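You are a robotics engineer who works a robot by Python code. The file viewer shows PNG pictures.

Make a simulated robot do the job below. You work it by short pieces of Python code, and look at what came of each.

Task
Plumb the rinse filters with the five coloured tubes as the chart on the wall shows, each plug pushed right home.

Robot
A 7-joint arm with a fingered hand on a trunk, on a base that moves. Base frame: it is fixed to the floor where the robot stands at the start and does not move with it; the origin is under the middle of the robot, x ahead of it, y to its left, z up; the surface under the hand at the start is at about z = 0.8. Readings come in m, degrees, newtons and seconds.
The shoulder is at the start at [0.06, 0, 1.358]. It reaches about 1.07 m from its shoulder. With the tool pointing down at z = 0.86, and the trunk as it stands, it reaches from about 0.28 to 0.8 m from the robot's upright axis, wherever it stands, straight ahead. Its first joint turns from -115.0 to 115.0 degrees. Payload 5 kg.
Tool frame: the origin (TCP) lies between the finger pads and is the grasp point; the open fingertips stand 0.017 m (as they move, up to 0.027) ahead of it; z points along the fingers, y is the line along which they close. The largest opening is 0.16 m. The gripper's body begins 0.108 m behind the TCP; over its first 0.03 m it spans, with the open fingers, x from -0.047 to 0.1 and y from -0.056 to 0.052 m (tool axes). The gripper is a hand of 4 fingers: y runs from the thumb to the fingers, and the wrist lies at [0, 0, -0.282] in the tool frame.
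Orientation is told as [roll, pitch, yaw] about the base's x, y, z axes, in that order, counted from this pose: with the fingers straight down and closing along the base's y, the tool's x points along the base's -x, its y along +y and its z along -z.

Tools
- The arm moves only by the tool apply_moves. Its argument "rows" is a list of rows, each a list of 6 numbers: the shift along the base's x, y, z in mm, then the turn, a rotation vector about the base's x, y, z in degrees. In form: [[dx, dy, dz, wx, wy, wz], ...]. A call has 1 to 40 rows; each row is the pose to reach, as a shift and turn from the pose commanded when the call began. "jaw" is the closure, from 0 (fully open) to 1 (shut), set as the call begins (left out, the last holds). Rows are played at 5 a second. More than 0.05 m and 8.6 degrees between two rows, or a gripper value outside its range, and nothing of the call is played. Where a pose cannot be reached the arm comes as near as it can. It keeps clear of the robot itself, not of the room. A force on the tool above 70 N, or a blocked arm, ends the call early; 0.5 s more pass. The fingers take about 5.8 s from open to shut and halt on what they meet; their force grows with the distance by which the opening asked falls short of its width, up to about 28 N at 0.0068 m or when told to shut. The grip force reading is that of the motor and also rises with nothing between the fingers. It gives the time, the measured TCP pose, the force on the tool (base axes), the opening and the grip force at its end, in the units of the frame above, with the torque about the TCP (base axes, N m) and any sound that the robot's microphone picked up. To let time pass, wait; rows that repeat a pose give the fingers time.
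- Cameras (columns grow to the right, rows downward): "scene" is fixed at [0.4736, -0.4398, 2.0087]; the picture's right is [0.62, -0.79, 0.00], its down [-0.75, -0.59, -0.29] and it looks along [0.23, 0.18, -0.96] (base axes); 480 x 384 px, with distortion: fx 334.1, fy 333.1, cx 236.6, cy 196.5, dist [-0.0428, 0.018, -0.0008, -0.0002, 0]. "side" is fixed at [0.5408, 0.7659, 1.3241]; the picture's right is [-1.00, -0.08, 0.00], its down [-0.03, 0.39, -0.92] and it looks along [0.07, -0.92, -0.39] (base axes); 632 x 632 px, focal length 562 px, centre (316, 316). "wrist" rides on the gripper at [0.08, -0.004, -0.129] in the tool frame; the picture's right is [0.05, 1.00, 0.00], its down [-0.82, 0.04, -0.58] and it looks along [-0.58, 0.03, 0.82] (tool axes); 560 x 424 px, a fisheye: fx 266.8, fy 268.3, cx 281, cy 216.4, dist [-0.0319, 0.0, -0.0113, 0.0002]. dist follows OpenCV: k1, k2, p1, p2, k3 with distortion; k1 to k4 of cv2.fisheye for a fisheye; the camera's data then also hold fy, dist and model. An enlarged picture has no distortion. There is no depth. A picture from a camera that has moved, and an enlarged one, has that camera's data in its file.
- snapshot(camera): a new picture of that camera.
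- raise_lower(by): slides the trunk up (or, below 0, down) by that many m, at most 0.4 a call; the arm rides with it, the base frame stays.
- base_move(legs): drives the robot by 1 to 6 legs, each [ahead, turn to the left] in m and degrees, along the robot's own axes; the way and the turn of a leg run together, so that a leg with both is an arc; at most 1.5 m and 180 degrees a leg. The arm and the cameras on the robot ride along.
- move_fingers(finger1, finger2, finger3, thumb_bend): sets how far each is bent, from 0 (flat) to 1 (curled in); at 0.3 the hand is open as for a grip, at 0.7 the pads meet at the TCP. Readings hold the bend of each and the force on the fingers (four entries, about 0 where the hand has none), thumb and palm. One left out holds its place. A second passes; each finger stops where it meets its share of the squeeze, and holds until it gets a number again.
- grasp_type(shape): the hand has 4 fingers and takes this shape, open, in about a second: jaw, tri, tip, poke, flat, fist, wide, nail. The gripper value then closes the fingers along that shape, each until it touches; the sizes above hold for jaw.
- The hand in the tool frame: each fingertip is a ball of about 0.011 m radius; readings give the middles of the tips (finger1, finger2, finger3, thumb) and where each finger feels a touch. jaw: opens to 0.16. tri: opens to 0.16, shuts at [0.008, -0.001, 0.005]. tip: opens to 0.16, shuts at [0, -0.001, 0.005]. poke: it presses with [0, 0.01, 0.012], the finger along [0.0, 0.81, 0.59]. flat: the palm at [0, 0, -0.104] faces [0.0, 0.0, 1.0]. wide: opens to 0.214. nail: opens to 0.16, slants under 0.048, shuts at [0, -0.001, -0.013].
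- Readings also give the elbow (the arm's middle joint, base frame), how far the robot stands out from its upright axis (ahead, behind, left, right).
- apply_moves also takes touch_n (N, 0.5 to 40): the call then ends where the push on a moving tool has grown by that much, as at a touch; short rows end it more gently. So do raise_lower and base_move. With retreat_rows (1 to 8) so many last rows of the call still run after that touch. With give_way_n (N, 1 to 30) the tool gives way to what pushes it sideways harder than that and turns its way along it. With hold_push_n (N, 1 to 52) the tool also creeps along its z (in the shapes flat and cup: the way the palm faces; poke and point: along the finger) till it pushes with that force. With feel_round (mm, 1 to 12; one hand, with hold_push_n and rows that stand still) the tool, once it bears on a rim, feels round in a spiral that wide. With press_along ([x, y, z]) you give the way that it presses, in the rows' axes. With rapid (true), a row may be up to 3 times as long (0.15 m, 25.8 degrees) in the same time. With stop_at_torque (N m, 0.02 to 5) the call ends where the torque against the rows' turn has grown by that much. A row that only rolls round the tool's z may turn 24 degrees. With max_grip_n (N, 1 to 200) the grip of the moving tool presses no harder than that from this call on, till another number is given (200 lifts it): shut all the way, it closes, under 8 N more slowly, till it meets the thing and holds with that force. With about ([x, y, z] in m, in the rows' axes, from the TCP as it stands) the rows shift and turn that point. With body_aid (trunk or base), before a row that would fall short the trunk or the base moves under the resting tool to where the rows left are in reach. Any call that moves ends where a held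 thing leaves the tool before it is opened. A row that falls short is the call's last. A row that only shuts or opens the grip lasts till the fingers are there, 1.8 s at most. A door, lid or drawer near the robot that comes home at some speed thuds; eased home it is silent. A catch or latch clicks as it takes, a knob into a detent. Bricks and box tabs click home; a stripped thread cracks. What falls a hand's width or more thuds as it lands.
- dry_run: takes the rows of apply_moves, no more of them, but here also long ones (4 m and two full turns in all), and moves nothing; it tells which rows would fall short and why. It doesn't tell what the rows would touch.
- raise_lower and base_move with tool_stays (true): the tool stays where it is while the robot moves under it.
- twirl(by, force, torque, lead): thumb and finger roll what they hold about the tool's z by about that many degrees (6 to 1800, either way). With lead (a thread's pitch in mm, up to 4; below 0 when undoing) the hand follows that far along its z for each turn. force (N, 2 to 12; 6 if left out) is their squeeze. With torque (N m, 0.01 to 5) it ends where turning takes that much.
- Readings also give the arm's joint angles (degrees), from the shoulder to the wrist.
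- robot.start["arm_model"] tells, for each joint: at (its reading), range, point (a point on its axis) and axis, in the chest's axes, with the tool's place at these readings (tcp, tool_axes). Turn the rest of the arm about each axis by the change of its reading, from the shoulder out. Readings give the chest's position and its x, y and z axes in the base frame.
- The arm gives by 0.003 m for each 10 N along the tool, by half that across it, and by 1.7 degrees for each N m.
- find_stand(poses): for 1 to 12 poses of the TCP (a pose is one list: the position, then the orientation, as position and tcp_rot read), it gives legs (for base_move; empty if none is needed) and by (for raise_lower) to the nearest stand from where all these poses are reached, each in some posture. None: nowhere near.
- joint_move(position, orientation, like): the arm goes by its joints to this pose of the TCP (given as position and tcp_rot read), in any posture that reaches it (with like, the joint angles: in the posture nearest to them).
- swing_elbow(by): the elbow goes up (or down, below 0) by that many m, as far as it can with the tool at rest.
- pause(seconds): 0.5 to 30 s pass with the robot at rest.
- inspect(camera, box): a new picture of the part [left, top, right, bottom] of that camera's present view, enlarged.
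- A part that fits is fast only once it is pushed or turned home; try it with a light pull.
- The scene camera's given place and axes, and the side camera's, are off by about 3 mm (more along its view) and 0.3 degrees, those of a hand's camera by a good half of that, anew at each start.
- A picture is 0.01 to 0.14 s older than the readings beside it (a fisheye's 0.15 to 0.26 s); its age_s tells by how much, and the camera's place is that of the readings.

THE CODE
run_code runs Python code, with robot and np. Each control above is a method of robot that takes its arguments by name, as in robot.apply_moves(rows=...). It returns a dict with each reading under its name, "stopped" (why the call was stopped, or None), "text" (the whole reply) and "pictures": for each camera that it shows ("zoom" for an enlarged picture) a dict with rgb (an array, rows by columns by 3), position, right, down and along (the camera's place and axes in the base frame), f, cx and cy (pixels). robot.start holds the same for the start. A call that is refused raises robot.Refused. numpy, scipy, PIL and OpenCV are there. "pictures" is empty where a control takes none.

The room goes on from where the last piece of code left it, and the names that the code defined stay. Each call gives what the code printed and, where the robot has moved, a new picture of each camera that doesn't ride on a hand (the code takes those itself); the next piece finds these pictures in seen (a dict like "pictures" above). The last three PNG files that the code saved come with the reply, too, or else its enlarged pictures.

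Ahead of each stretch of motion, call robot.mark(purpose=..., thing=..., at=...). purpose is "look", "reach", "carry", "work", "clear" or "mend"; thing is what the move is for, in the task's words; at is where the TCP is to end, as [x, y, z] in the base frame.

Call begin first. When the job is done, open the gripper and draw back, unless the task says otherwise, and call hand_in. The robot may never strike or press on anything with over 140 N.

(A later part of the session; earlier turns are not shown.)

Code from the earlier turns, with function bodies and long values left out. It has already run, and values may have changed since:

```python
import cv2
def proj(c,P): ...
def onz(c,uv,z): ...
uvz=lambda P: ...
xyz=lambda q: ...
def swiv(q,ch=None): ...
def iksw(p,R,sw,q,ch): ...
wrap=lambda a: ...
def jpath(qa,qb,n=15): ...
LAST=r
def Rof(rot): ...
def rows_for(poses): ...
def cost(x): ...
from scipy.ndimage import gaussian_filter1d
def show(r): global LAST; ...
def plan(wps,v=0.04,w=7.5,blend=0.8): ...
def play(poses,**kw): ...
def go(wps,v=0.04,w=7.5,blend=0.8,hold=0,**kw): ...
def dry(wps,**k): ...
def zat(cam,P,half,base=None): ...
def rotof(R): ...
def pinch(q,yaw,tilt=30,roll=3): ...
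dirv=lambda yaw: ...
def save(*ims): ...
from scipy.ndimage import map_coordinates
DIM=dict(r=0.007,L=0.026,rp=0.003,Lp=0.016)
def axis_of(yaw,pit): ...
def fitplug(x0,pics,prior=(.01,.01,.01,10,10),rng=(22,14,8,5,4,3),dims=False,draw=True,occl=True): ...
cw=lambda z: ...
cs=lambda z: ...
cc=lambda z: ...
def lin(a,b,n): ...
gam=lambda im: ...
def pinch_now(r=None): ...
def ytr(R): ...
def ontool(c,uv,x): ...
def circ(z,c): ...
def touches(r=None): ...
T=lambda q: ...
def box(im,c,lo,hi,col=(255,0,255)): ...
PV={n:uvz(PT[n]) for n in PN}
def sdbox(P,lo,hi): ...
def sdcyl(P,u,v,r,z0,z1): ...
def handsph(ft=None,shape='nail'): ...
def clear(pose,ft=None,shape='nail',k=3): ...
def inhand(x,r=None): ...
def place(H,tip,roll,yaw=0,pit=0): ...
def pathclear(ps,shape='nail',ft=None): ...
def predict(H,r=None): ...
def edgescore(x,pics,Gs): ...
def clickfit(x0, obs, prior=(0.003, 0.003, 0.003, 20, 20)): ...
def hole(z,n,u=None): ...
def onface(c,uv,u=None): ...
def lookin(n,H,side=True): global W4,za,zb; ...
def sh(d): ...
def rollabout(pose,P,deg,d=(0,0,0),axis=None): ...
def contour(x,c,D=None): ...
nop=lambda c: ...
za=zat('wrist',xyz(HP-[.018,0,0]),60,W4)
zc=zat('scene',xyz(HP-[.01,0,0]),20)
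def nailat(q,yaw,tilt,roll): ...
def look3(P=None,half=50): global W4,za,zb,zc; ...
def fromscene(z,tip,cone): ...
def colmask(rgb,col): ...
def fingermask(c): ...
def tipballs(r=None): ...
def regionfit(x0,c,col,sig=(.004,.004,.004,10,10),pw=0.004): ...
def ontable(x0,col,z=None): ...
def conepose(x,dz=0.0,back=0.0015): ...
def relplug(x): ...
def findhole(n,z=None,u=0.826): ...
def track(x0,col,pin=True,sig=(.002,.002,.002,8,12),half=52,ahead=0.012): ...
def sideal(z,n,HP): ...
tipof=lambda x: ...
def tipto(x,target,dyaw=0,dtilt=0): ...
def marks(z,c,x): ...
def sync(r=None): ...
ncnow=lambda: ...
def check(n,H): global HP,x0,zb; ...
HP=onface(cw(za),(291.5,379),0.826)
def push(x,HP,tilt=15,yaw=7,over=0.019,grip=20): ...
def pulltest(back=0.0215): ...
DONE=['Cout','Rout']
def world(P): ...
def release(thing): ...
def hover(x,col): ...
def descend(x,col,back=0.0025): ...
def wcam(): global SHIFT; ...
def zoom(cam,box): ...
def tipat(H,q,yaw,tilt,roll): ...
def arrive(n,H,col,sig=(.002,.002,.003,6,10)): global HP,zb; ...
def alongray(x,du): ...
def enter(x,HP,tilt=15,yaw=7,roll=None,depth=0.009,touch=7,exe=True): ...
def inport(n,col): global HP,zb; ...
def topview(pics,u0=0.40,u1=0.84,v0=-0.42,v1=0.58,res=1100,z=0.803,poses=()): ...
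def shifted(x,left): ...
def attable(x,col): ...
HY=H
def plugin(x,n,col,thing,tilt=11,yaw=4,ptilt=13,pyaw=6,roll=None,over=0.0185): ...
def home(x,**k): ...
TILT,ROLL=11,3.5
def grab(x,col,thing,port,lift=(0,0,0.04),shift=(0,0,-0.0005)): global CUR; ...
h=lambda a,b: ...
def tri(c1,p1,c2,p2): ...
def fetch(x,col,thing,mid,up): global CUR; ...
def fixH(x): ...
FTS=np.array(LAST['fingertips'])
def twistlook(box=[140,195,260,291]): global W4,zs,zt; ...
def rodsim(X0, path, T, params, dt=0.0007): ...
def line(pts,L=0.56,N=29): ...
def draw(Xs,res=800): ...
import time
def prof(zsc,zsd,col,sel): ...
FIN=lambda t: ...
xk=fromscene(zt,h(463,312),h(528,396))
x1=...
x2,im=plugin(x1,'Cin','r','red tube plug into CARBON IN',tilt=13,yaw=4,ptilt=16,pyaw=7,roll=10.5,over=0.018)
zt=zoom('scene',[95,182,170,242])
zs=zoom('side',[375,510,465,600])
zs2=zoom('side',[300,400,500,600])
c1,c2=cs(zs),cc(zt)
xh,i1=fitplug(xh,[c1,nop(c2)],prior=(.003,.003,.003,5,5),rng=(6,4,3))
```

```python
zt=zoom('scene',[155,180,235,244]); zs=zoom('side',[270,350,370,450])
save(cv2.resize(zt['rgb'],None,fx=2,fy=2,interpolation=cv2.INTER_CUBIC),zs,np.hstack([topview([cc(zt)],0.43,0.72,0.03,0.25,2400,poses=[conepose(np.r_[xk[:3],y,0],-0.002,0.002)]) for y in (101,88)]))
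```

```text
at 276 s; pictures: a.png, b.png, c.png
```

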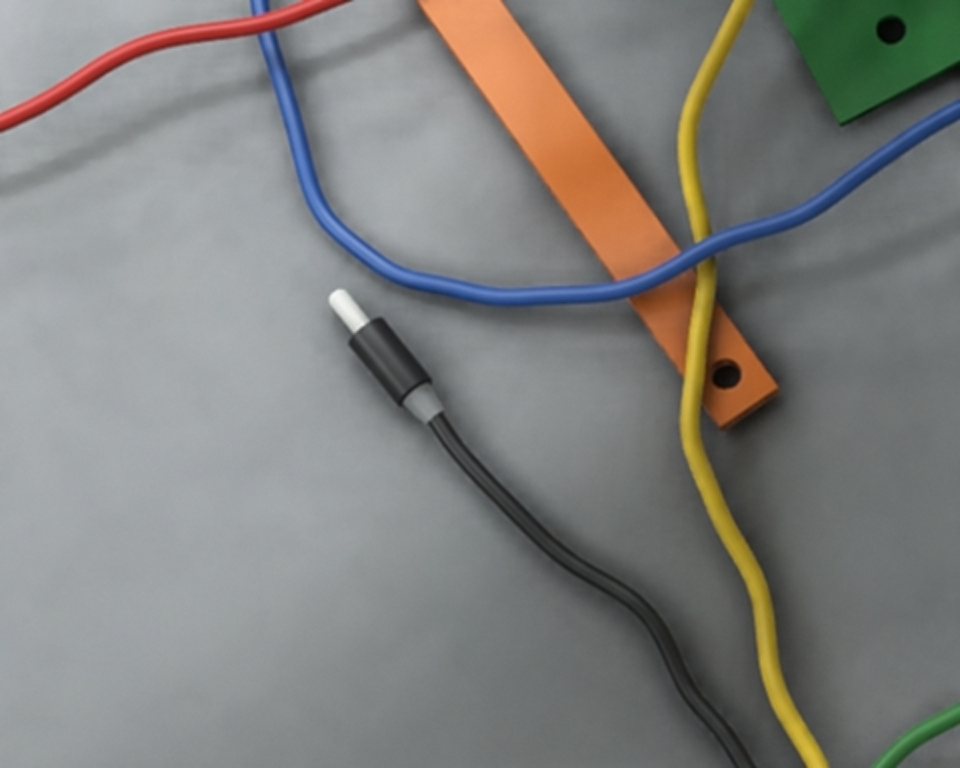

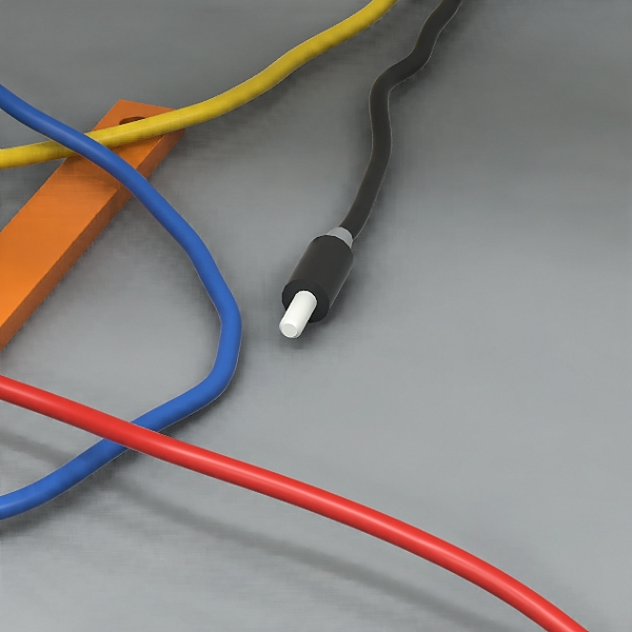

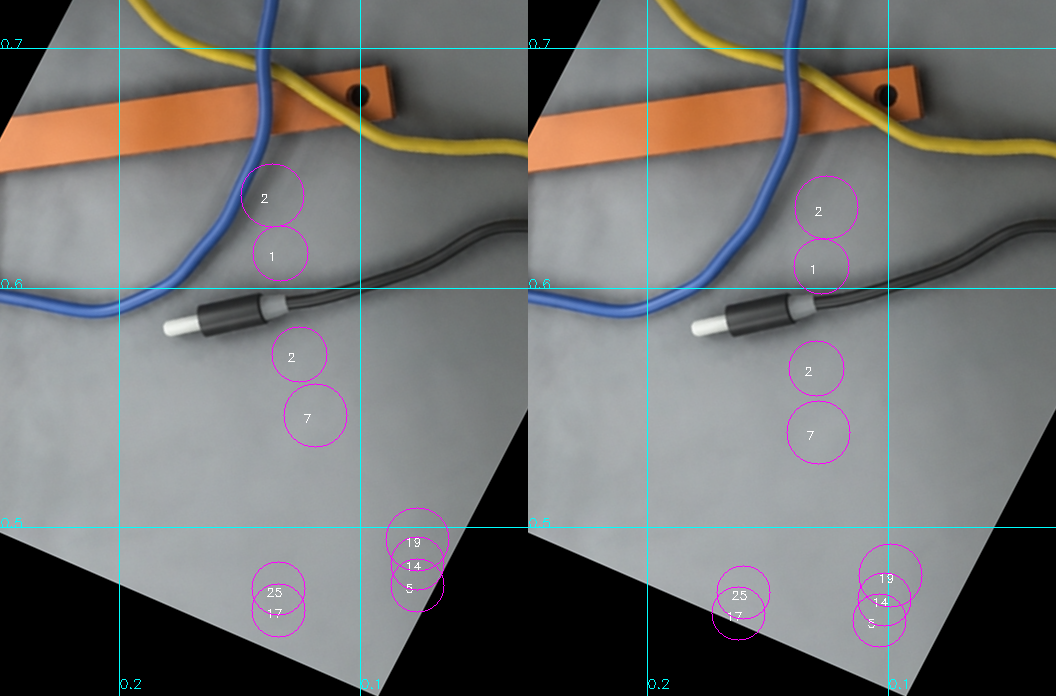

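```python
DY=-9
def conepose(x,dz=0.0,back=0.0015):
    q=np.r_[x[:2],x[2]+dz]-(DIM['L']/2+back)*dirv(x[3]); return nailat(q,x[3]+DY,TILT,ROLL)
x=fromscene(zt,h(336,291),h(436,417)); print(x); x[1]+=0.002
up=release('red tube plug in CARBON IN')
x1=fetch(x,'k','black tube plug',[nailat([0.735,0.26,0.92],16,15,8),nailat([0.60,0.145,0.90],x[3]+DY-3,11,3.5)],up)
```

```text
len 0.05231772856710449
[  0.5896   0.1522   0.8058 101.5548   0.    ]
t 276.7 stop None tcp [0.7878 0.2877 0.834 ] rot [10.8, -15.9, -20.0] F [0.  0.  0.4] w 0.0198 g 0.0 ff [0.1, 0.0, 0.0, 0.0, 0.0, 0.0]
   q [-17.5, 77.2, -49.3, 65.2, -87.6, -58.1, 78.7] tips [-0.0006  0.0205 -0.0112] [ 0.0001 -0.0221 -0.0142] chest 1.2117 {'mean force': [1.4, -0.34, -0.35], "joints allow a turn about the tool's z of": [90.0, -250.0]}
(0.9, 'th-plug') every row is in reach
at 277 s; pictures: scene, side
```

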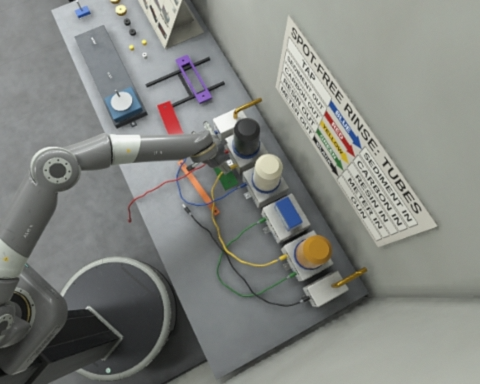

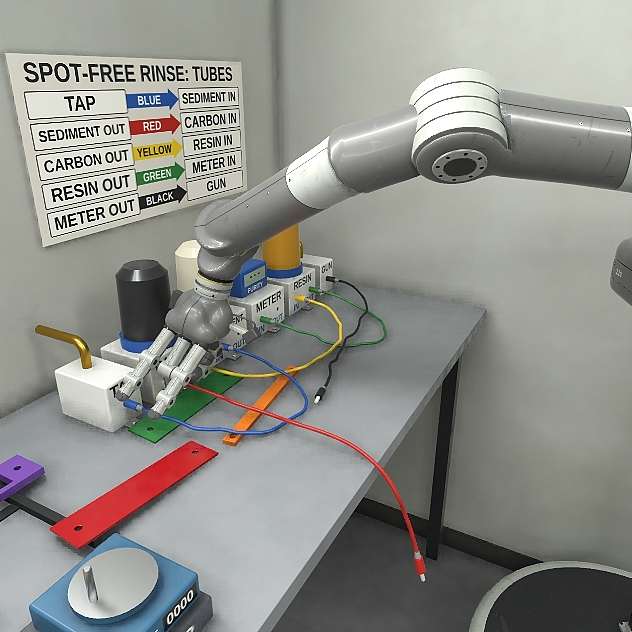

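```python
up=(up[0]+xyz([0,0.004,0]),up[1])
wp=[up,nailat([0.735,0.26,0.92],16,15,8),nailat([0.60,0.145,0.90],x[3]+DY-3,11,3.5),conepose(x,0.05,0.002),conepose(x,0.014,0.002)]
ps=plan(wp,v=.035,w=7); print([clear(p,k=2) for p in ps[:5]])
if pathclear(ps)[0]>0.5:
    r=play(ps+[ps[-1]]); x1=hover(x,'k')
```

```text
[[('th-plug', 1.2), ('f2-plug', 9.1)], [('th-plug', 11.7), ('f2-plug', 20.7)], [('fin-can', 36.1), ('th-plug', 36.3)], [('fin-can', 54.5), ('th-plug', 63.4)], [('fin-can', 73.6), ('th-plug', 82.8)]]
t 281.0 stop None tcp [0.5896 0.1331 0.8179] rot [3.7, -11.2, 68.0] F [-0.8  0.8  0. ] w 0.0197 g 0.1 ff [0.0, 0.1, 0.0, 0.0, 0.1, 0.0]
   q [-17.5, 67.1, -49.3, 98.4, -86.9, -70.2, -26.6] tips [-0.0006  0.0205 -0.0112] [ 0.0001 -0.0221 -0.0142] chest 1.2115 {"joints allow a turn about the tool's z of": [190.0, -150.0]}
region [ 0.5909  0.1526  0.8056 99.7119 -0.1803] 0.35
plug [  0.59     0.1532   0.8056 102.017   -0.4017] rms px 0.66 
nail corners vs rear face (ahead, left, up) mm [ 0.9  1.3 15.4] rel tilt/yaw [12.1  9.1]
at 281 s; pictures: scene, side, a.png, b.png, c.png
```

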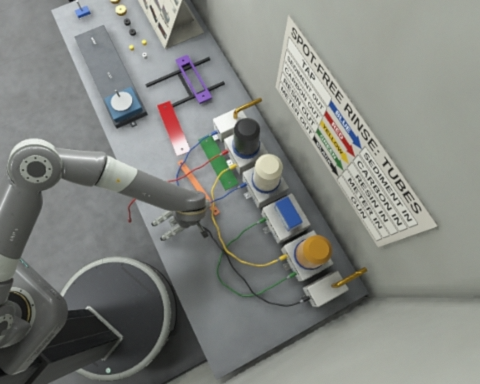

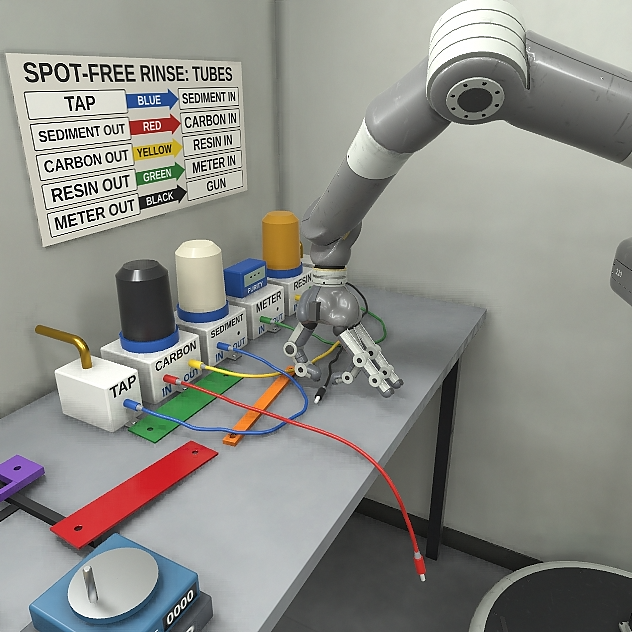

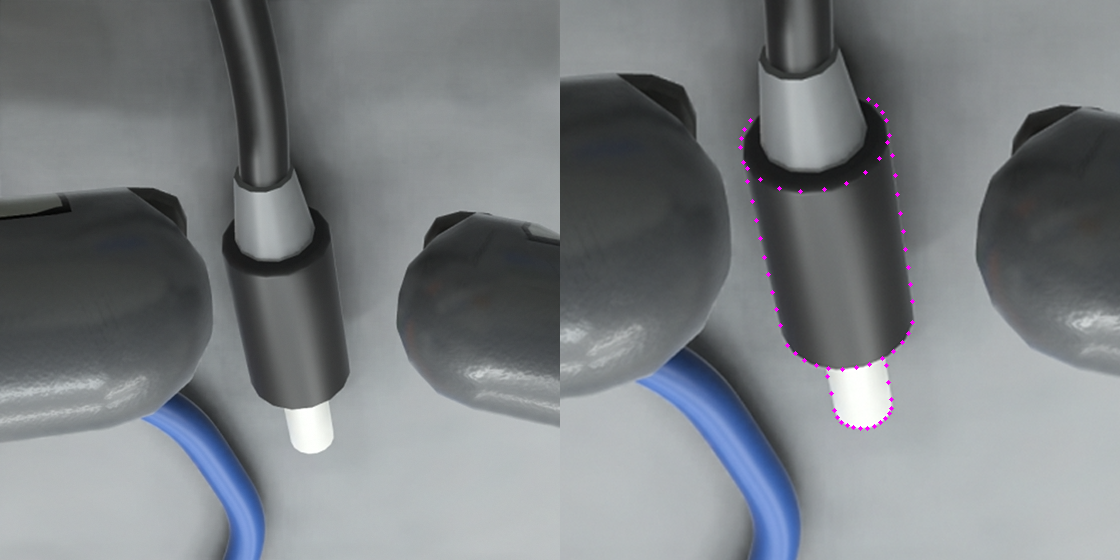

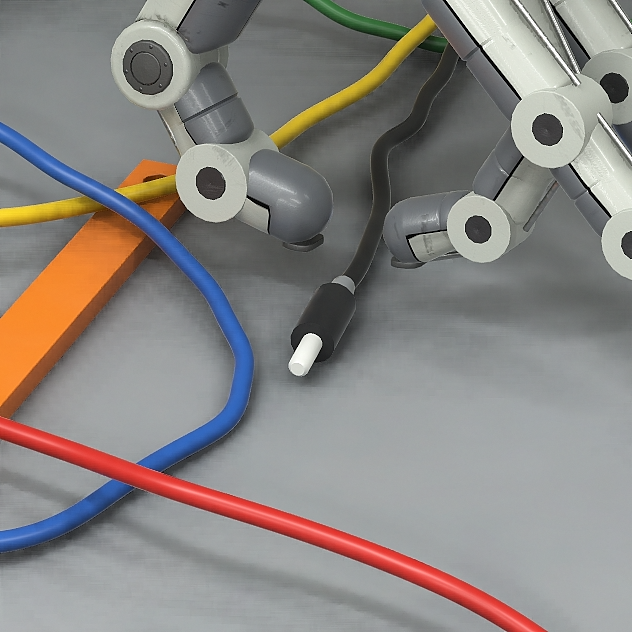

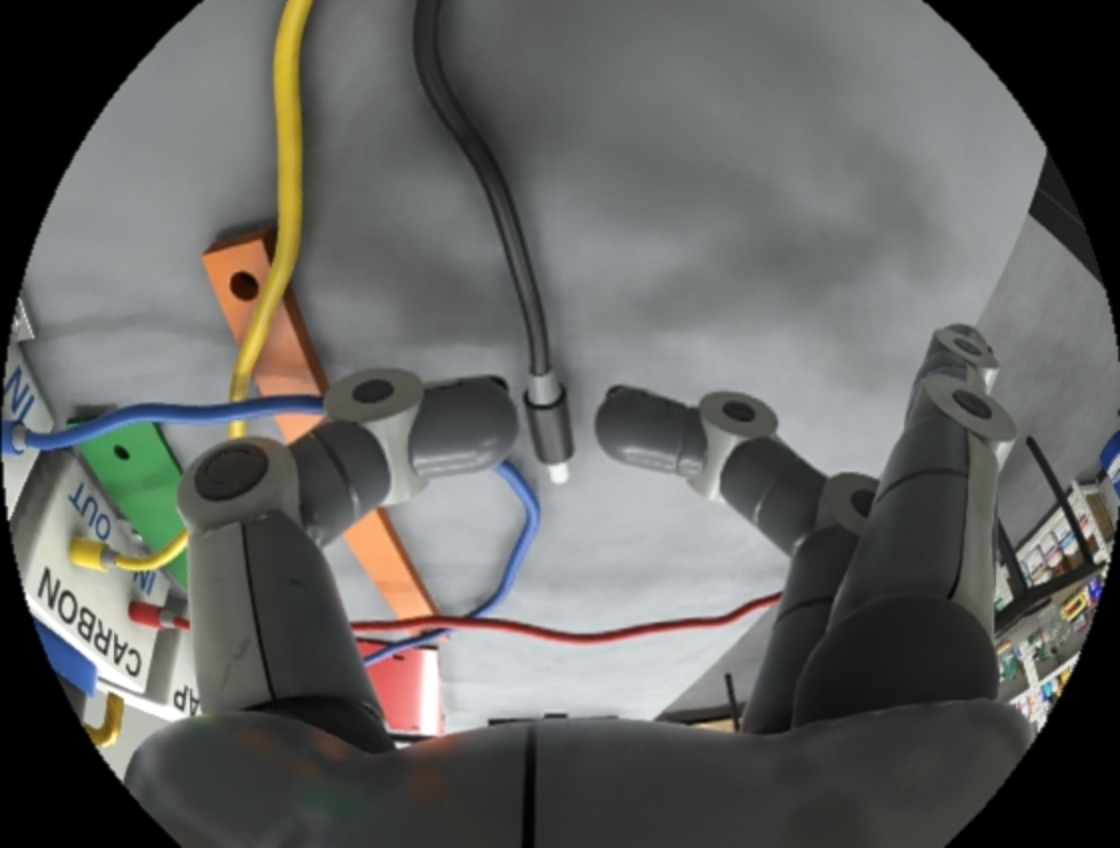

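```python
x1=descend(x1,'k',back=0.0018)
```

```text
t 282.8 stop None tcp [0.5915 0.1309 0.8011] rot [3.3, -10.5, 68.1] F [ 0.4 -0.2  4.4] w 0.0202 g 0.0 ff [0.1, 0.0, 0.1, 0.0, 2.9, 0.1]
   q [-17.1, 69.1, -48.5, 97.4, -86.1, -68.6, -27.6] tips [-0.0006  0.0205 -0.0112] [ 0.0004 -0.0223 -0.0148] chest 1.2116 {'touch': [None, None, None, [0.0088, -0.0235, -0.0027]], "joints allow a turn about the tool's z of": [200.0, -140.0]}
[None, None, None, array([0.6155, 0.123 , 0.8008])]
region [  0.5907   0.1531   0.8057 100.7211  -0.1466] 0.42
plug [  0.5901   0.1539   0.8057 102.1054  -0.29  ] rms px 0.58 
nail corners vs rear face (ahead, left, up) mm [-1.9 -0.  -3.3] rel tilt/yaw [11.1  9.2]
at 283 s; pictures: scene, side, a.png, b.png, c.png
```

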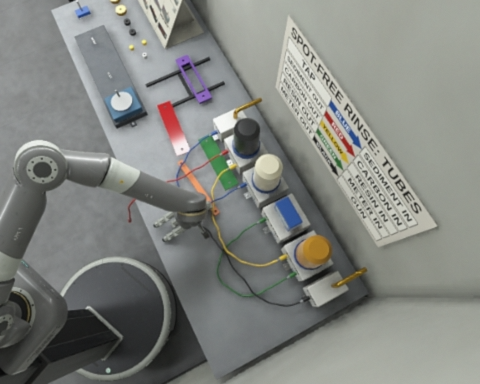

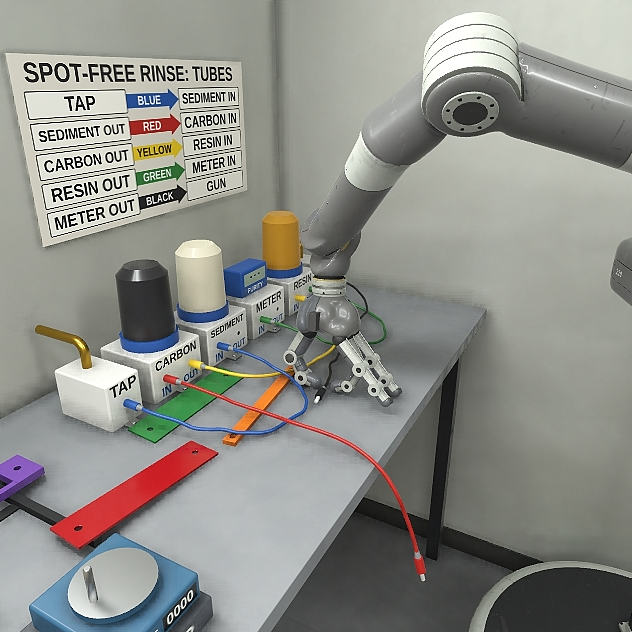

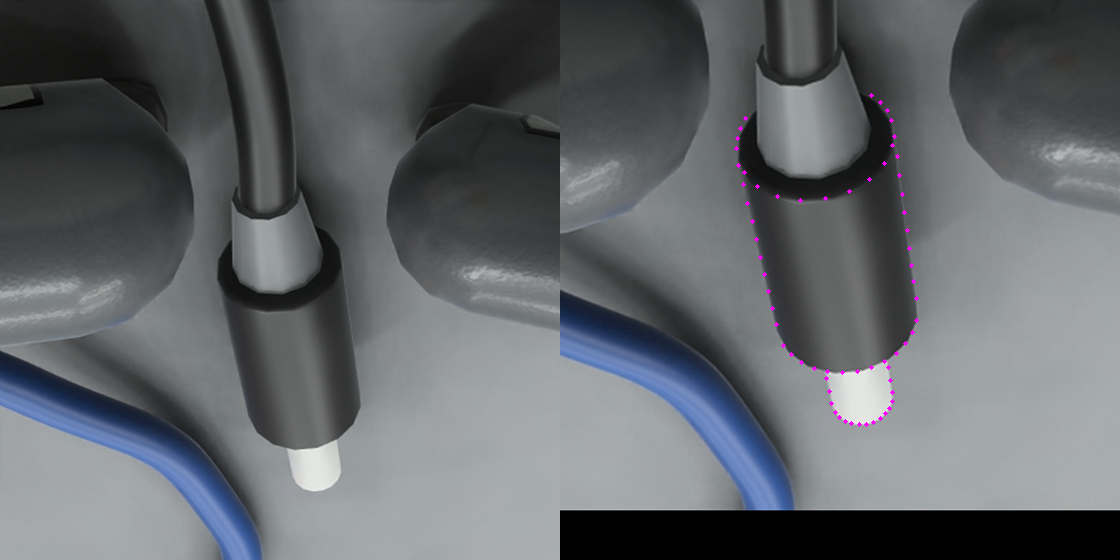

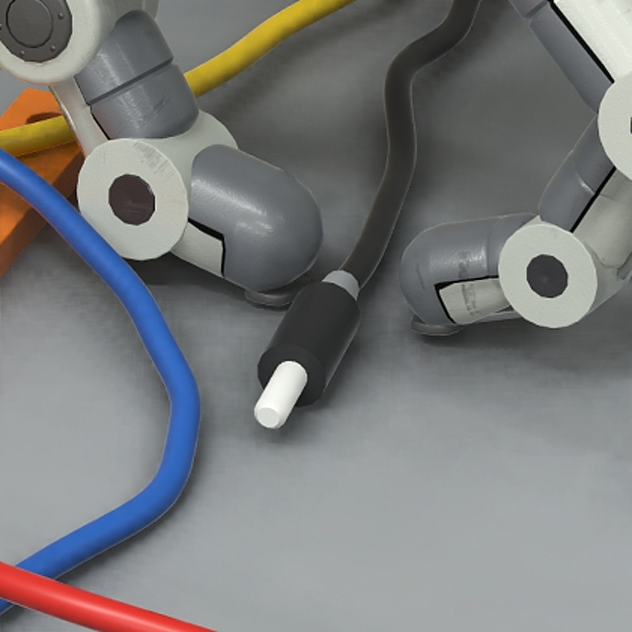

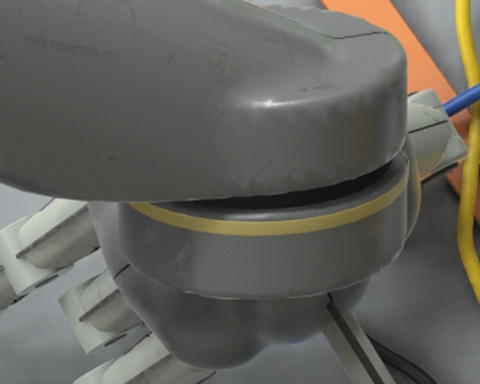

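```python
xg=grab(x1,'k','black tube plug to METER OUT','Mout',lift=(0.0,-0.012,0.045),shift=(0,0,0.001)); DY=0
if xg is not None:
    H=fixH(xg); print(H)
    for yaw,tilt,roll in[(0,7,5),(3,11,5),(6,14,3),(6,14,6),(6,14,9),(6,14,12),(7,15,12),(7,15,14)]:
        print(yaw,tilt,roll,clear(nailat([0.802,PV['Mout'][1],0.837],yaw,tilt,roll),ft=FTS,k=4))
```

```text
t 284.5 stop None tcp [0.5917 0.1308 0.8015] rot [3.5, -10.5, 68.0] F [0.3 0.3 0.4] w 0.0 g 4.6 ff [0.0, 2.0, 0.1, 0.0, 3.0, 0.0]
   q [-17.0, 69.1, -48.5, 97.3, -86.2, -68.7, -27.4] tips [-0.0001  0.0087 -0.0111] [ 0.0004 -0.0148 -0.014 ] chest 1.2115 {'mean force': [0.61, -0.65, 2.09], 'touch': [None, [-0.0034, 0.0011, -0.0077], None, [0.0011, -0.0075, -0.0051]], "joints allow a turn about the tool's z of": [200.0, -140.0]}
[None, array([0.591 , 0.1327, 0.8097]), None, array([0.5996, 0.1292, 0.8059])]
sep 0.0235
t 285.7 stop None tcp [0.5912 0.1177 0.8433] rot [3.4, -10.5, 68.0] F [ 0.4 -0.6 -0.7] w 0.0 g 4.9 ff [0.1, 1.3, 0.0, 0.0, 1.3, 0.1]
   q [-17.4, 64.5, -51.1, 99.5, -89.1, -71.4, -26.1] tips [-0.0001  0.0087 -0.0111] [ 0.0004 -0.0148 -0.014 ] chest 1.2115 {'touch': [None, [-0.0034, 0.0014, -0.0067], None, [-0.0044, -0.0052, -0.008]], "joints allow a turn about the tool's z of": [190.0, -150.0]}
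[None, array([0.5902, 0.1198, 0.8506]), None, array([0.5968, 0.1209, 0.8517])]
region [ 0.5905  0.1328  0.8348 92.2527  7.512 ] 0.03
plug [ 0.5912  0.1322  0.834  93.932   6.2784] rms px 0.31 
nail corners vs rear face (ahead, left, up) mm [ 8.5 -1.6 13.3] rel tilt/yaw [4.3 1.4]
pin tip [0.5892 0.1608 0.8371]
(array([-0.0346, -0.0005,  0.0068]), array([-0.9968,  0.0249,  0.0756]))
0 7 5 [('f3-block', -10.0), ('f3-plug', 9.4), ('f2-plug', 15.1), ('f1-plug', 19.7)]
3 11 5 [('f3-block', -4.2), ('f3-plug', 10.9), ('f2-plug', 16.2), ('th-block', 19.3)]
6 14 3 [('f3-block', 1.3), ('f3-plug', 10.0), ('f2-plug', 15.6), ('f1-table', 16.5)]
6 14 6 [('f3-block', 1.3), ('f3-plug', 12.8), ('f2-plug', 17.4), ('th-block', 18.3)]
6 14 9 [('f3-block', 1.2), ('f3-plug', 15.6), ('th-block', 18.3), ('f2-plug', 19.3)]
6 14 12 [('f3-block', 1.0), ('th-plug', 16.9), ('f3-plug', 17.7), ('th-block', 18.4)]
7 15 12 [('f3-block', 2.8), ('th-plug', 16.3), ('f3-plug', 18.0), ('th-block', 18.0)]
7 15 14 [('f3-block', 2.6), ('th-plug', 13.8), ('th-block', 18.0), ('f3-plug', 19.3)]
at 286 s; pictures: scene, side, a.png, b.png, c.png
```

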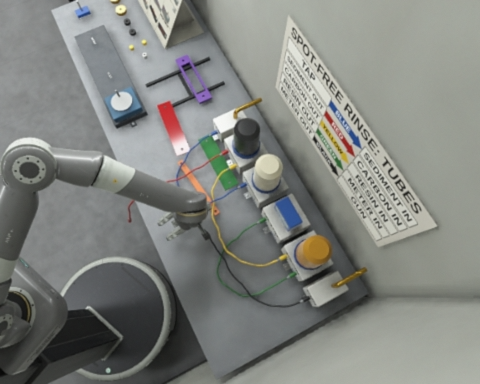

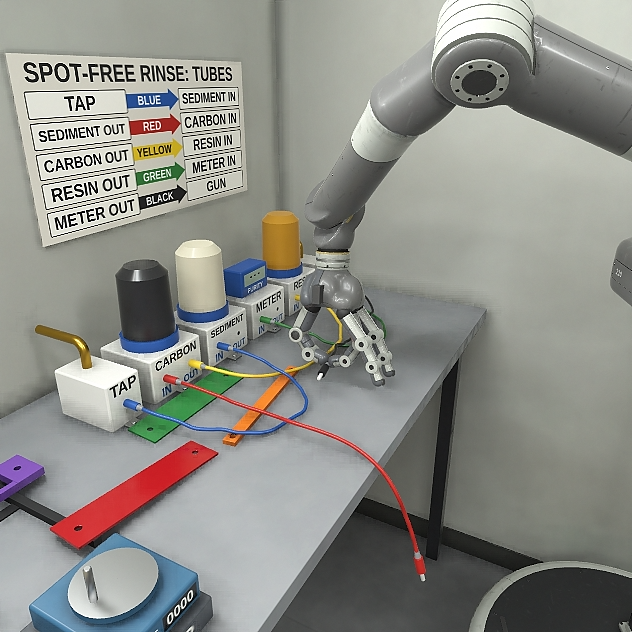

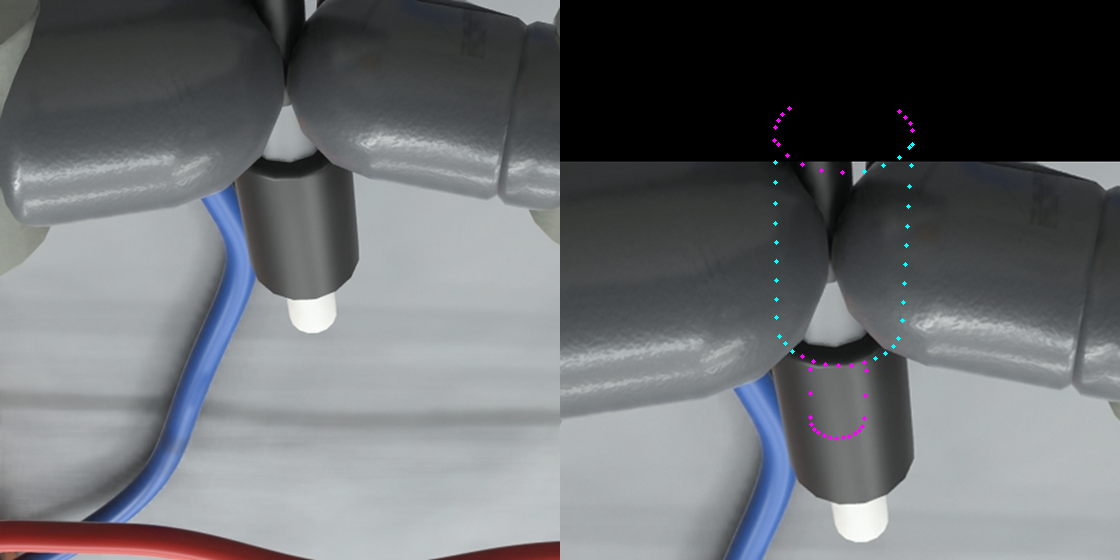

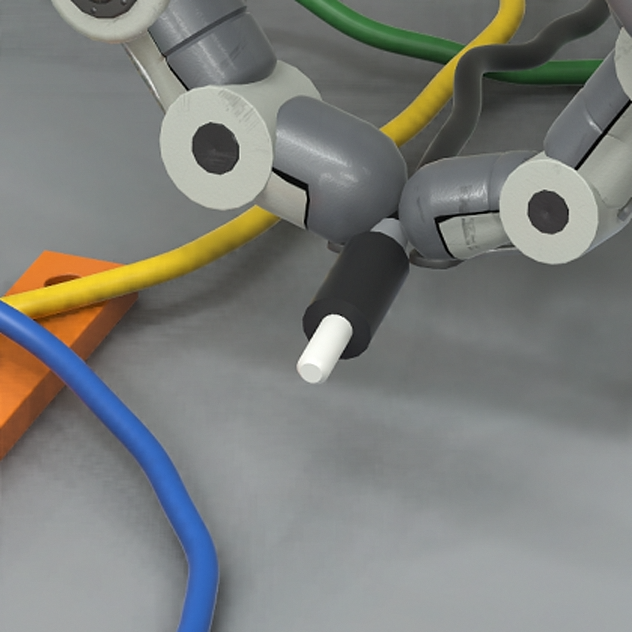

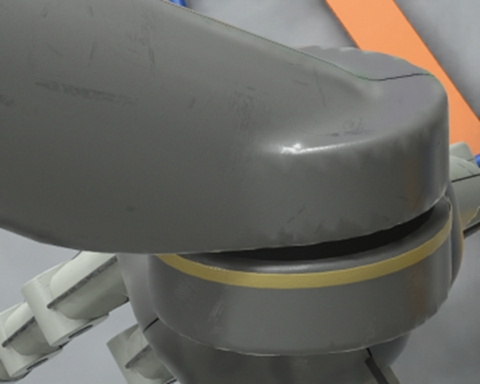

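```python
c=cw(za); xg=clickfit(predict(HY),[(c,'rear',(292,178)),(c,'front',(310,300)),(c,'tip',(314,333))]); xg,i1=fitplug(xg,[c],prior=(.002,.002,.002,6,6),rng=(6,4,3)); H=fixH(xg); print(H)
if abs(H[0][0]+0.052)<0.003:
    wp=[tipat(H,[0.65,0.10,0.895],68,10,4),tipat(H,[0.775,-0.075,0.89],4,8,4),tipat(H,PV['Mout']+[-0.02,0.002,0.01],-1,7,4),tipat(H,PV['Mout']+[-0.010,0.002,-0.001],-1,7,4)]
    ps=plan(wp,v=.02,w=6); print(pathclear(ps)); d=dry(wp); print(d)
    if 'every row' in d and pathclear(ps)[0]>2:
        r=play(ps+[ps[-1]]); x1=arrive('Mout',H,'k'); print(LAST['fingertips'])
```

```text
plug [  0.5907   0.142    0.8467 100.1229  -4.6699] rms px 0.13 
(array([-0.0517,  0.0032,  0.011 ]), array([-0.9558,  0.121 ,  0.2681]))
(18.4, 'f3-block')
every row is in reach

t 290.6 stop None tcp [ 0.763  -0.0864  0.8394] rot [4.0, -7.3, -25.3] F [ 0.1 -0.5  0.3] w 0.0 g 5.3 ff [0.0, 1.5, 0.0, 0.1, 1.2, 0.1]
   q [7.9, 76.8, -53.7, 67.9, -90.0, -71.2, 66.0] tips [-0.0001  0.0087 -0.0111] [ 0.0004 -0.0148 -0.014 ] chest 1.2113 {'touch': [None, [-0.0027, 0.0007, -0.007], None, [-0.0041, -0.0048, -0.0072]], "joints allow a turn about the tool's z of": [100.0, -240.0]}
hole [ 0.826  -0.08    0.8368] score 0.85 px [317.7284 360.1564]
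region [ 0.7896 -0.0845  0.8382  4.5937 -6.141 ] 0.41
plug [ 0.7892 -0.0851  0.8388  7.4333 -6.6567] rms px 0.36 
depth factor 0.9915
plug [ 0.7881 -0.0852  0.8397  7.321  -6.8631] rms px 0.30 
nail corners vs rear face (ahead, left, up) mm [-4.1  0.1 -0.4] rel tilt/yaw [14.7  7.3]
tip-hole [-0.0095 -0.0015 -0.0005] (array([ 0.7, -0.3,  1.3]), array([-0.6, -1.3, -0.2]), array([-0.1,  0.8, -0.6]))
[[0.0299, 0.1052, 0.0009], [-0.0001, 0.0087, -0.0111], [-0.0306, 0.1027, 0.0012], [0.0004, -0.0148, -0.014]]
at 291 s; pictures: scene, side, a.png, b.png, c.png
```

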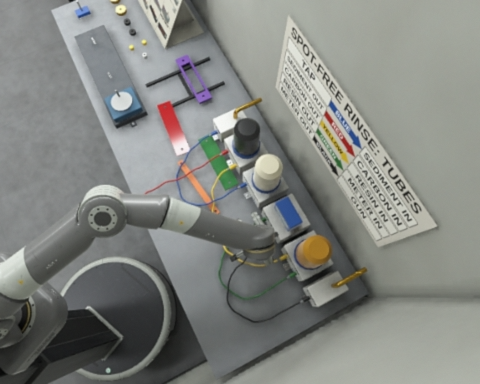

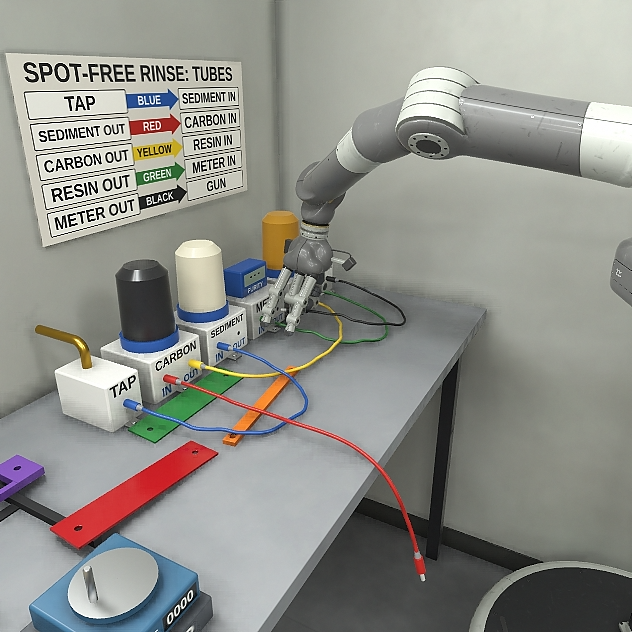

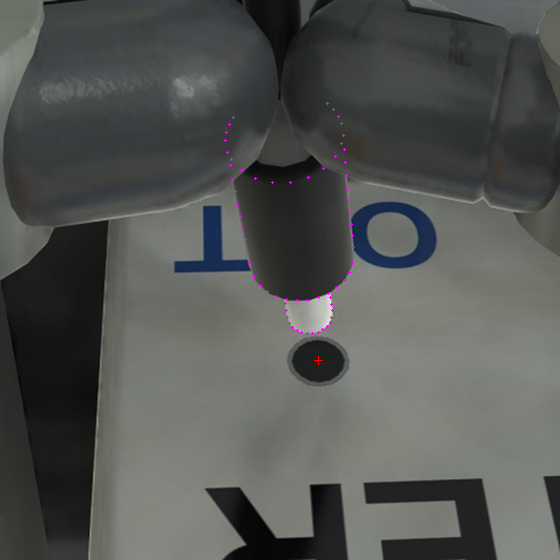

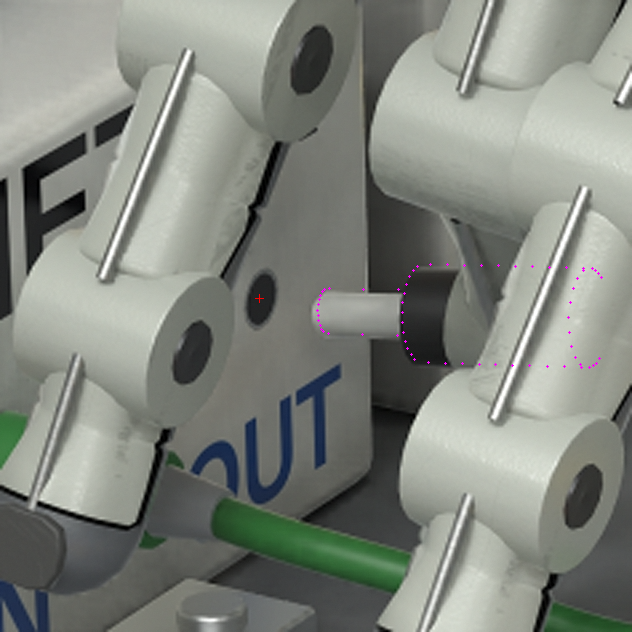

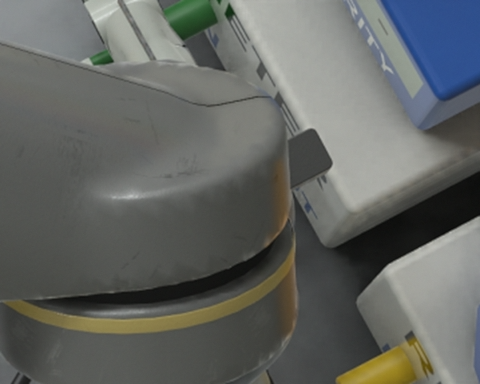

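```python
x2,im=plugin(alongray(x1,0.0006),'Mout','k','black tube plug into METER OUT',tilt=11,yaw=3,ptilt=14,pyaw=6.5,roll=4,over=0.0185)
if im is not None: look3(HP-[.016,0,0],52); save(za,im,zc)
print(DONE)
```

```text
(7.7, 'f3-block') [('f3-block', 0.4), ('f2-plug', 11.9), ('f3-plug', 17.5)]
t 292.7 stop None tcp [ 0.7785 -0.0783  0.8324] rot [4.1, -10.7, -22.2] F [-5.4 -0.2  0. ] w 0.0 g 4.8 ff [0.1, 1.6, 0.0, 0.0, 3.5, 0.1]
   q [7.9, 77.3, -53.0, 67.6, -88.1, -68.1, 60.3] tips [-0.0001  0.0087 -0.0111] [ 0.0004 -0.0148 -0.014 ] chest 1.2113 {'touch': [None, [-0.0026, 0.0009, -0.007], None, [-0.0034, -0.005, -0.0073]], "joints allow a turn about the tool's z of": [110.0, -230.0]}
[None, array([ 0.7798, -0.0779,  0.8398]), None, array([ 0.7808, -0.0837,  0.8398])]
hole [ 0.826  -0.08    0.8371] score 0.44 px [280.11   349.6617]
from grip and hole [ 0.8005 -0.0807  0.837   1.7058  0.2345]
plug [ 0.8028 -0.0809  0.837   2.3859  0.3712] rms px 0.50 
nail corners vs rear face (ahead, left, up) mm [-3.7  1.3 -0.6] rel tilt/yaw [10.3 -0.3]
tip-hole [0.0056 0.0003 0.0001]
rear off [-0.0015 -0.0002] to go 0.010325968683579378 [('f3-block', 7.4), ('f2-plug', 11.9), ('th-block', 20.8)]
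t 295.6 stop None tcp [ 0.7933 -0.0789  0.832 ] rot [4.2, -13.3, -19.0] F [-41.9   2.7   0.2] w 0.0 g 19.8 ff [0.0, 20.6, 0.0, 0.0, 32.5, 0.1]
   q [9.5, 78.3, -52.1, 65.0, -86.8, -66.8, 56.2] tips [ 0.0004  0.0106 -0.0125] [ 0.0001 -0.0134 -0.0148] chest 1.2118 {'touch': [None, [-0.0012, 0.0018, -0.0099], None, [-0.005, -0.0046, -0.0054]], "joints allow a turn about the tool's z of": [110.0, -230.0], 'heard': 'snap'}
[None, array([ 0.7921, -0.0779,  0.842 ]), None, array([ 0.7974, -0.0835,  0.8381])]
t 296.9 stop None tcp [ 0.7874 -0.0774  0.8349] rot [4.2, -14.0, -19.0] F [ 2.7 -0.7  0.3] w 0.0 g 20.1 ff [0.0, 3.0, 0.0, 0.1, 9.0, 0.1]
   q [7.6, 77.1, -53.1, 69.3, -84.2, -66.0, 52.9] tips [-0.0006  0.0081 -0.0105] [ 0.0001 -0.0141 -0.0127] chest 1.2116 {'touch': [None, [-0.005, 0.0012, -0.0046], None, [-0.0047, -0.0061, -0.0041]], "joints allow a turn about the tool's z of": [120.0, -230.0]}
['Cout', 'Rout', 'Rin', 'Min', 'tap', 'Sin', 'gun', 'Cin', 'Mout']
at 297 s; pictures: scene, side, a.png, b.png, c.png
```

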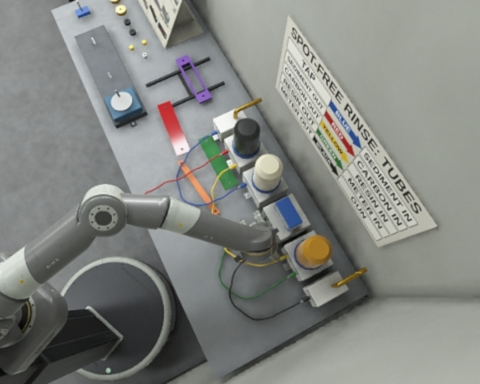

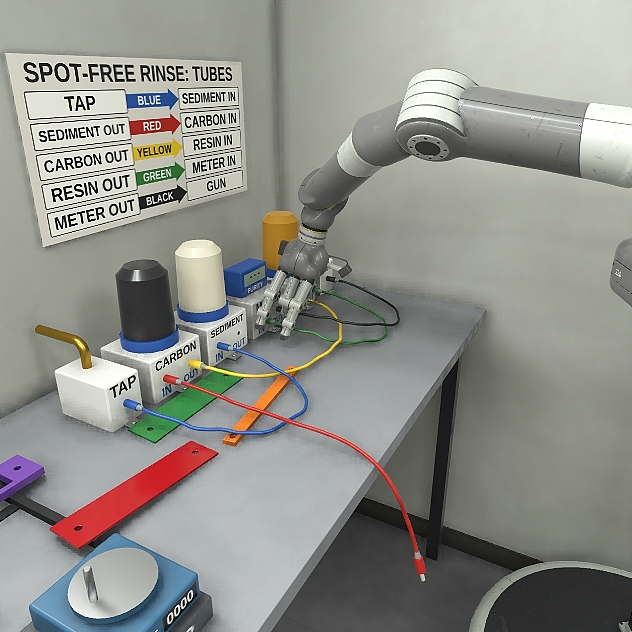

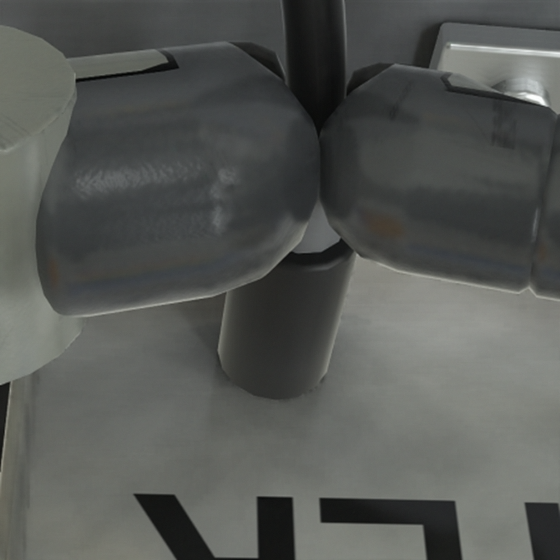

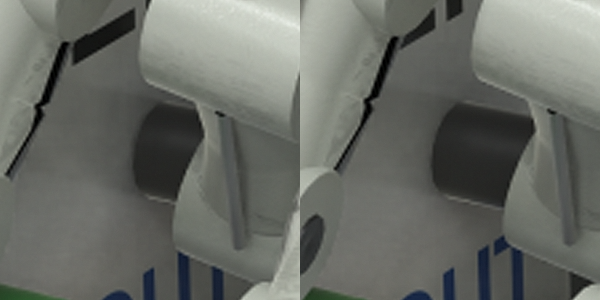

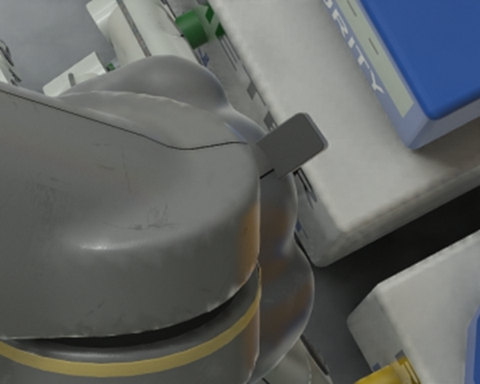

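```python
za_=zoom('scene',[135,135,235,215]); zb_=zoom('side',[160,350,400,590])
def prof(zsc,zsd,col,sel,zr=(.79,.87),th=1.5):
    M=colmask(zsc['rgb'],col).astype(np.uint8); D=cv2.distanceTransform(M,cv2.DIST_L2,5); D2=cv2.GaussianBlur(cv2.distanceTransform(colmask(zsd['rgb'],col).astype(np.uint8),cv2.DIST_L2,5),(0,0),1)
    ys,xs=np.nonzero((D>2.5)&(D<7)&(D>=cv2.dilate(D,np.ones((3,3)))-1e-6)); out=[]; zz=np.arange(*zr,.0005)
    for p in list(zip(xs,ys))[::2]:
        P=np.array([onz(cc(zsc),p,z) for z in zz])
        if not sel(uvz(P[0])): continue
        uv=proj(cs(zsd),P); s_=map_coordinates(D2,[uv[:,1],uv[:,0]],order=1)
        if s_.max()>th: out.append(uvz(P[s_.argmax()]))
    return np.array(out)
G=prof(za_,zb_,'r',lambda q:0.25<q[1]<0.33); G=G[np.argsort(G[:,0])]
us=np.arange(0.44,0.79,0.02); RP=np.array([np.median(G[np.abs(G[:,0]-u)<0.008],0) for u in us if (np.abs(G[:,0]-u)<0.008).any()]); print(RP.round(4))
def rod2(X0,params,T,pinch=None,k=None,trel=1e9,dt=0.00025,V0=None):
    N=X0.shape[-2]; ds=0.0125; B=len(params); X=np.broadcast_to(X0,(B,N,3)).copy(); Vv=np.zeros_like(X); A=X[:,:2].copy()
    Lg3,mu,mp=[np.array(params)[:,j][:,None] for j in range(3)]; m=np.ones((B,N)); m[:,-4:-1]+=mp/ds/3; g=9.81; out=[]; ts=np.arange(0,T,dt)
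    if pinch is not None:
        path=np.array(pinch,float); Pp=np.array([gaussian_filter1d(np.interp(ts,path[:,0],path[:,j]),500,mode='nearest') for j in range(1,5)]).T; off=X[:,k]-Pp[0,:3]
    for i,tt in enumerate(ts):
        e=X[:,1:]-X[:,:-1]; l=np.sqrt((e*e).sum(2))[...,None]; t=e/l; f=g*60/ds*(l-ds)/ds*t
        kk=(t[:,1:]-t[:,:-1])*(g*Lg3/ds**3)[...,None]; q=np.zeros_like(t); q[:,1:]+=kk; q[:,:-1]-=kk; f+=q-t*(q*t).sum(2)[...,None]
        F=np.zeros_like(X); F[:,:-1]+=f; F[:,1:]-=f; Vv+=dt*F/m[...,None]; Vv[...,2]-=g*dt; Vv*=1-4*dt
        Vv[:,1:-1]+=0.02*(Vv[:,2:]+Vv[:,:-2]-2*Vv[:,1:-1])
        d=np.stack([np.minimum(X[...,0]-0.45,0),0*X[...,0],np.maximum(X[...,2]-0.778,0)],-1); dn=np.sqrt((d*d).sum(2))+1e-9; n=d/dn[...,None]
        vn=(Vv*n).sum(2); jn=np.maximum(np.minimum((0.025-dn)/dt,0.2)-vn,0); vt=Vv-vn[...,None]*n; s=np.sqrt((vt*vt).sum(2))+1e-12
        Vv=vt*np.maximum(1-mu*jn/s,0)[...,None]+(vn+jn)[...,None]*n; Vv[:,:2]=0
        if pinch is not None and tt<trel:
            p=Pp[i,:3]+off*max(0,1-tt/0.5); Vv[:,k]=0.2*(p-X[:,k])/dt; y=np.radians(Pp[i,3]); lt=np.array([-np.sin(y),np.cos(y),0])
            Vv[:,k+1]+=(0.2*((p-X[:,k+1])@lt)/dt-Vv[:,k+1]@lt)[:,None]*lt
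        X+=dt*Vv
        if i%2000==0: out.append(X.copy())
    return X,np.array(out)
pts=[(.801,.285,.838),(.78,.285,.838),(.52,.285,.838),(.46,.285,.825),(.42,.285,.795),(.38,.28,.735),(.349,.277,.639)]
print(np.linalg.norm(np.diff(pts,axis=0),axis=1).sum()+.029)
X0=line(pts,L=0.6,N=49); PAR=[(l,.4,mp) for l in(1e-3,1.5e-3,2e-3,3e-3) for mp in(.05,.1,.2,.35)]
t0=time.time(); XH,_=rod2(X0,PAR,2.5); print(time.time()-t0)
for p,X in zip(PAR,XH): print(p,X[-3].round(3),np.degrees(np.arcsin((X[-1,2]-X[-3,2])/.025)).round(),(np.interp([-.7,-.6,-.52,-.46],-X[:,0],X[:,2])).round(3))
```

```text
[[0.484  0.2802 0.822 ]
 [0.4998 0.2796 0.822 ]
 [0.5195 0.279  0.8235]
 [0.5403 0.2806 0.825 ]
 [0.5587 0.2826 0.8265]
 [0.5808 0.2793 0.826 ]
 [0.5974 0.2751 0.8235]
 [0.6188 0.2734 0.823 ]
 [0.6426 0.274  0.8227]
 [0.6611 0.2773 0.8245]
 [0.6796 0.2786 0.826 ]
 [0.6999 0.2764 0.828 ]
 [0.7217 0.2774 0.8295]
 [0.7385 0.2799 0.833 ]
 [0.7594 0.2827 0.8365]
 [0.7808 0.2836 0.839 ]]
0.5946020586430093
1.6536986827850342
(0.001, 0.4, 0.05) [0.369 0.284 0.608] -82.0 [0.822 0.81  0.813 0.809]
(0.001, 0.4, 0.1) [0.378 0.284 0.604] -85.0 [0.823 0.811 0.814 0.809]
(0.001, 0.4, 0.2) [0.389 0.284 0.6  ] -89.0 [0.824 0.814 0.815 0.809]
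code137:36: RuntimeWarning: invalid value encountered in arcsin
  for p,X in zip(PAR,XH): print(p,X[-3].round(3),np.degrees(np.arcsin((X[-1,2]-X[-3,2])/.025)).round(),(np.interp([-.7,-.6,-.52,-.46],-X[:,0],X[:,2])).round(3))
(0.001, 0.4, 0.35) [0.397 0.283 0.597] nan [0.825 0.815 0.815 0.809]
(0.0015, 0.4, 0.05) [0.354 0.283 0.612] -77.0 [0.826 0.818 0.818 0.81 ]
(0.0015, 0.4, 0.1) [0.365 0.283 0.608] -81.0 [0.827 0.819 0.818 0.81 ]
(0.0015, 0.4, 0.2) [0.377 0.284 0.603] -85.0 [0.828 0.819 0.819 0.81 ]
(0.0015, 0.4, 0.35) [0.388 0.284 0.599] nan [0.828 0.82  0.819 0.81 ]
(0.002, 0.4, 0.05) [0.341 0.283 0.618] -72.0 [0.829 0.822 0.821 0.81 ]
(0.002, 0.4, 0.1) [0.353 0.283 0.612] -77.0 [0.83  0.823 0.821 0.81 ]
(0.002, 0.4, 0.2) [0.368 0.283 0.606] -82.0 [0.83  0.823 0.821 0.811]
(0.002, 0.4, 0.35) [0.381 0.284 0.601] -87.0 [0.83  0.824 0.822 0.811]
(0.003, 0.4, 0.05) [0.32  0.283 0.63 ] -65.0 [0.832 0.827 0.823 0.81 ]
(0.003, 0.4, 0.1) [0.335 0.283 0.621] -70.0 [0.833 0.828 0.824 0.811]
(0.003, 0.4, 0.2) [0.352 0.284 0.613] -77.0 [0.833 0.828 0.824 0.811]
(0.003, 0.4, 0.35) [0.368 0.283 0.605] -83.0 [0.833 0.828 0.825 0.811]
at 297 s; pictures: 783_zoom.png, 784_zoom.png
```

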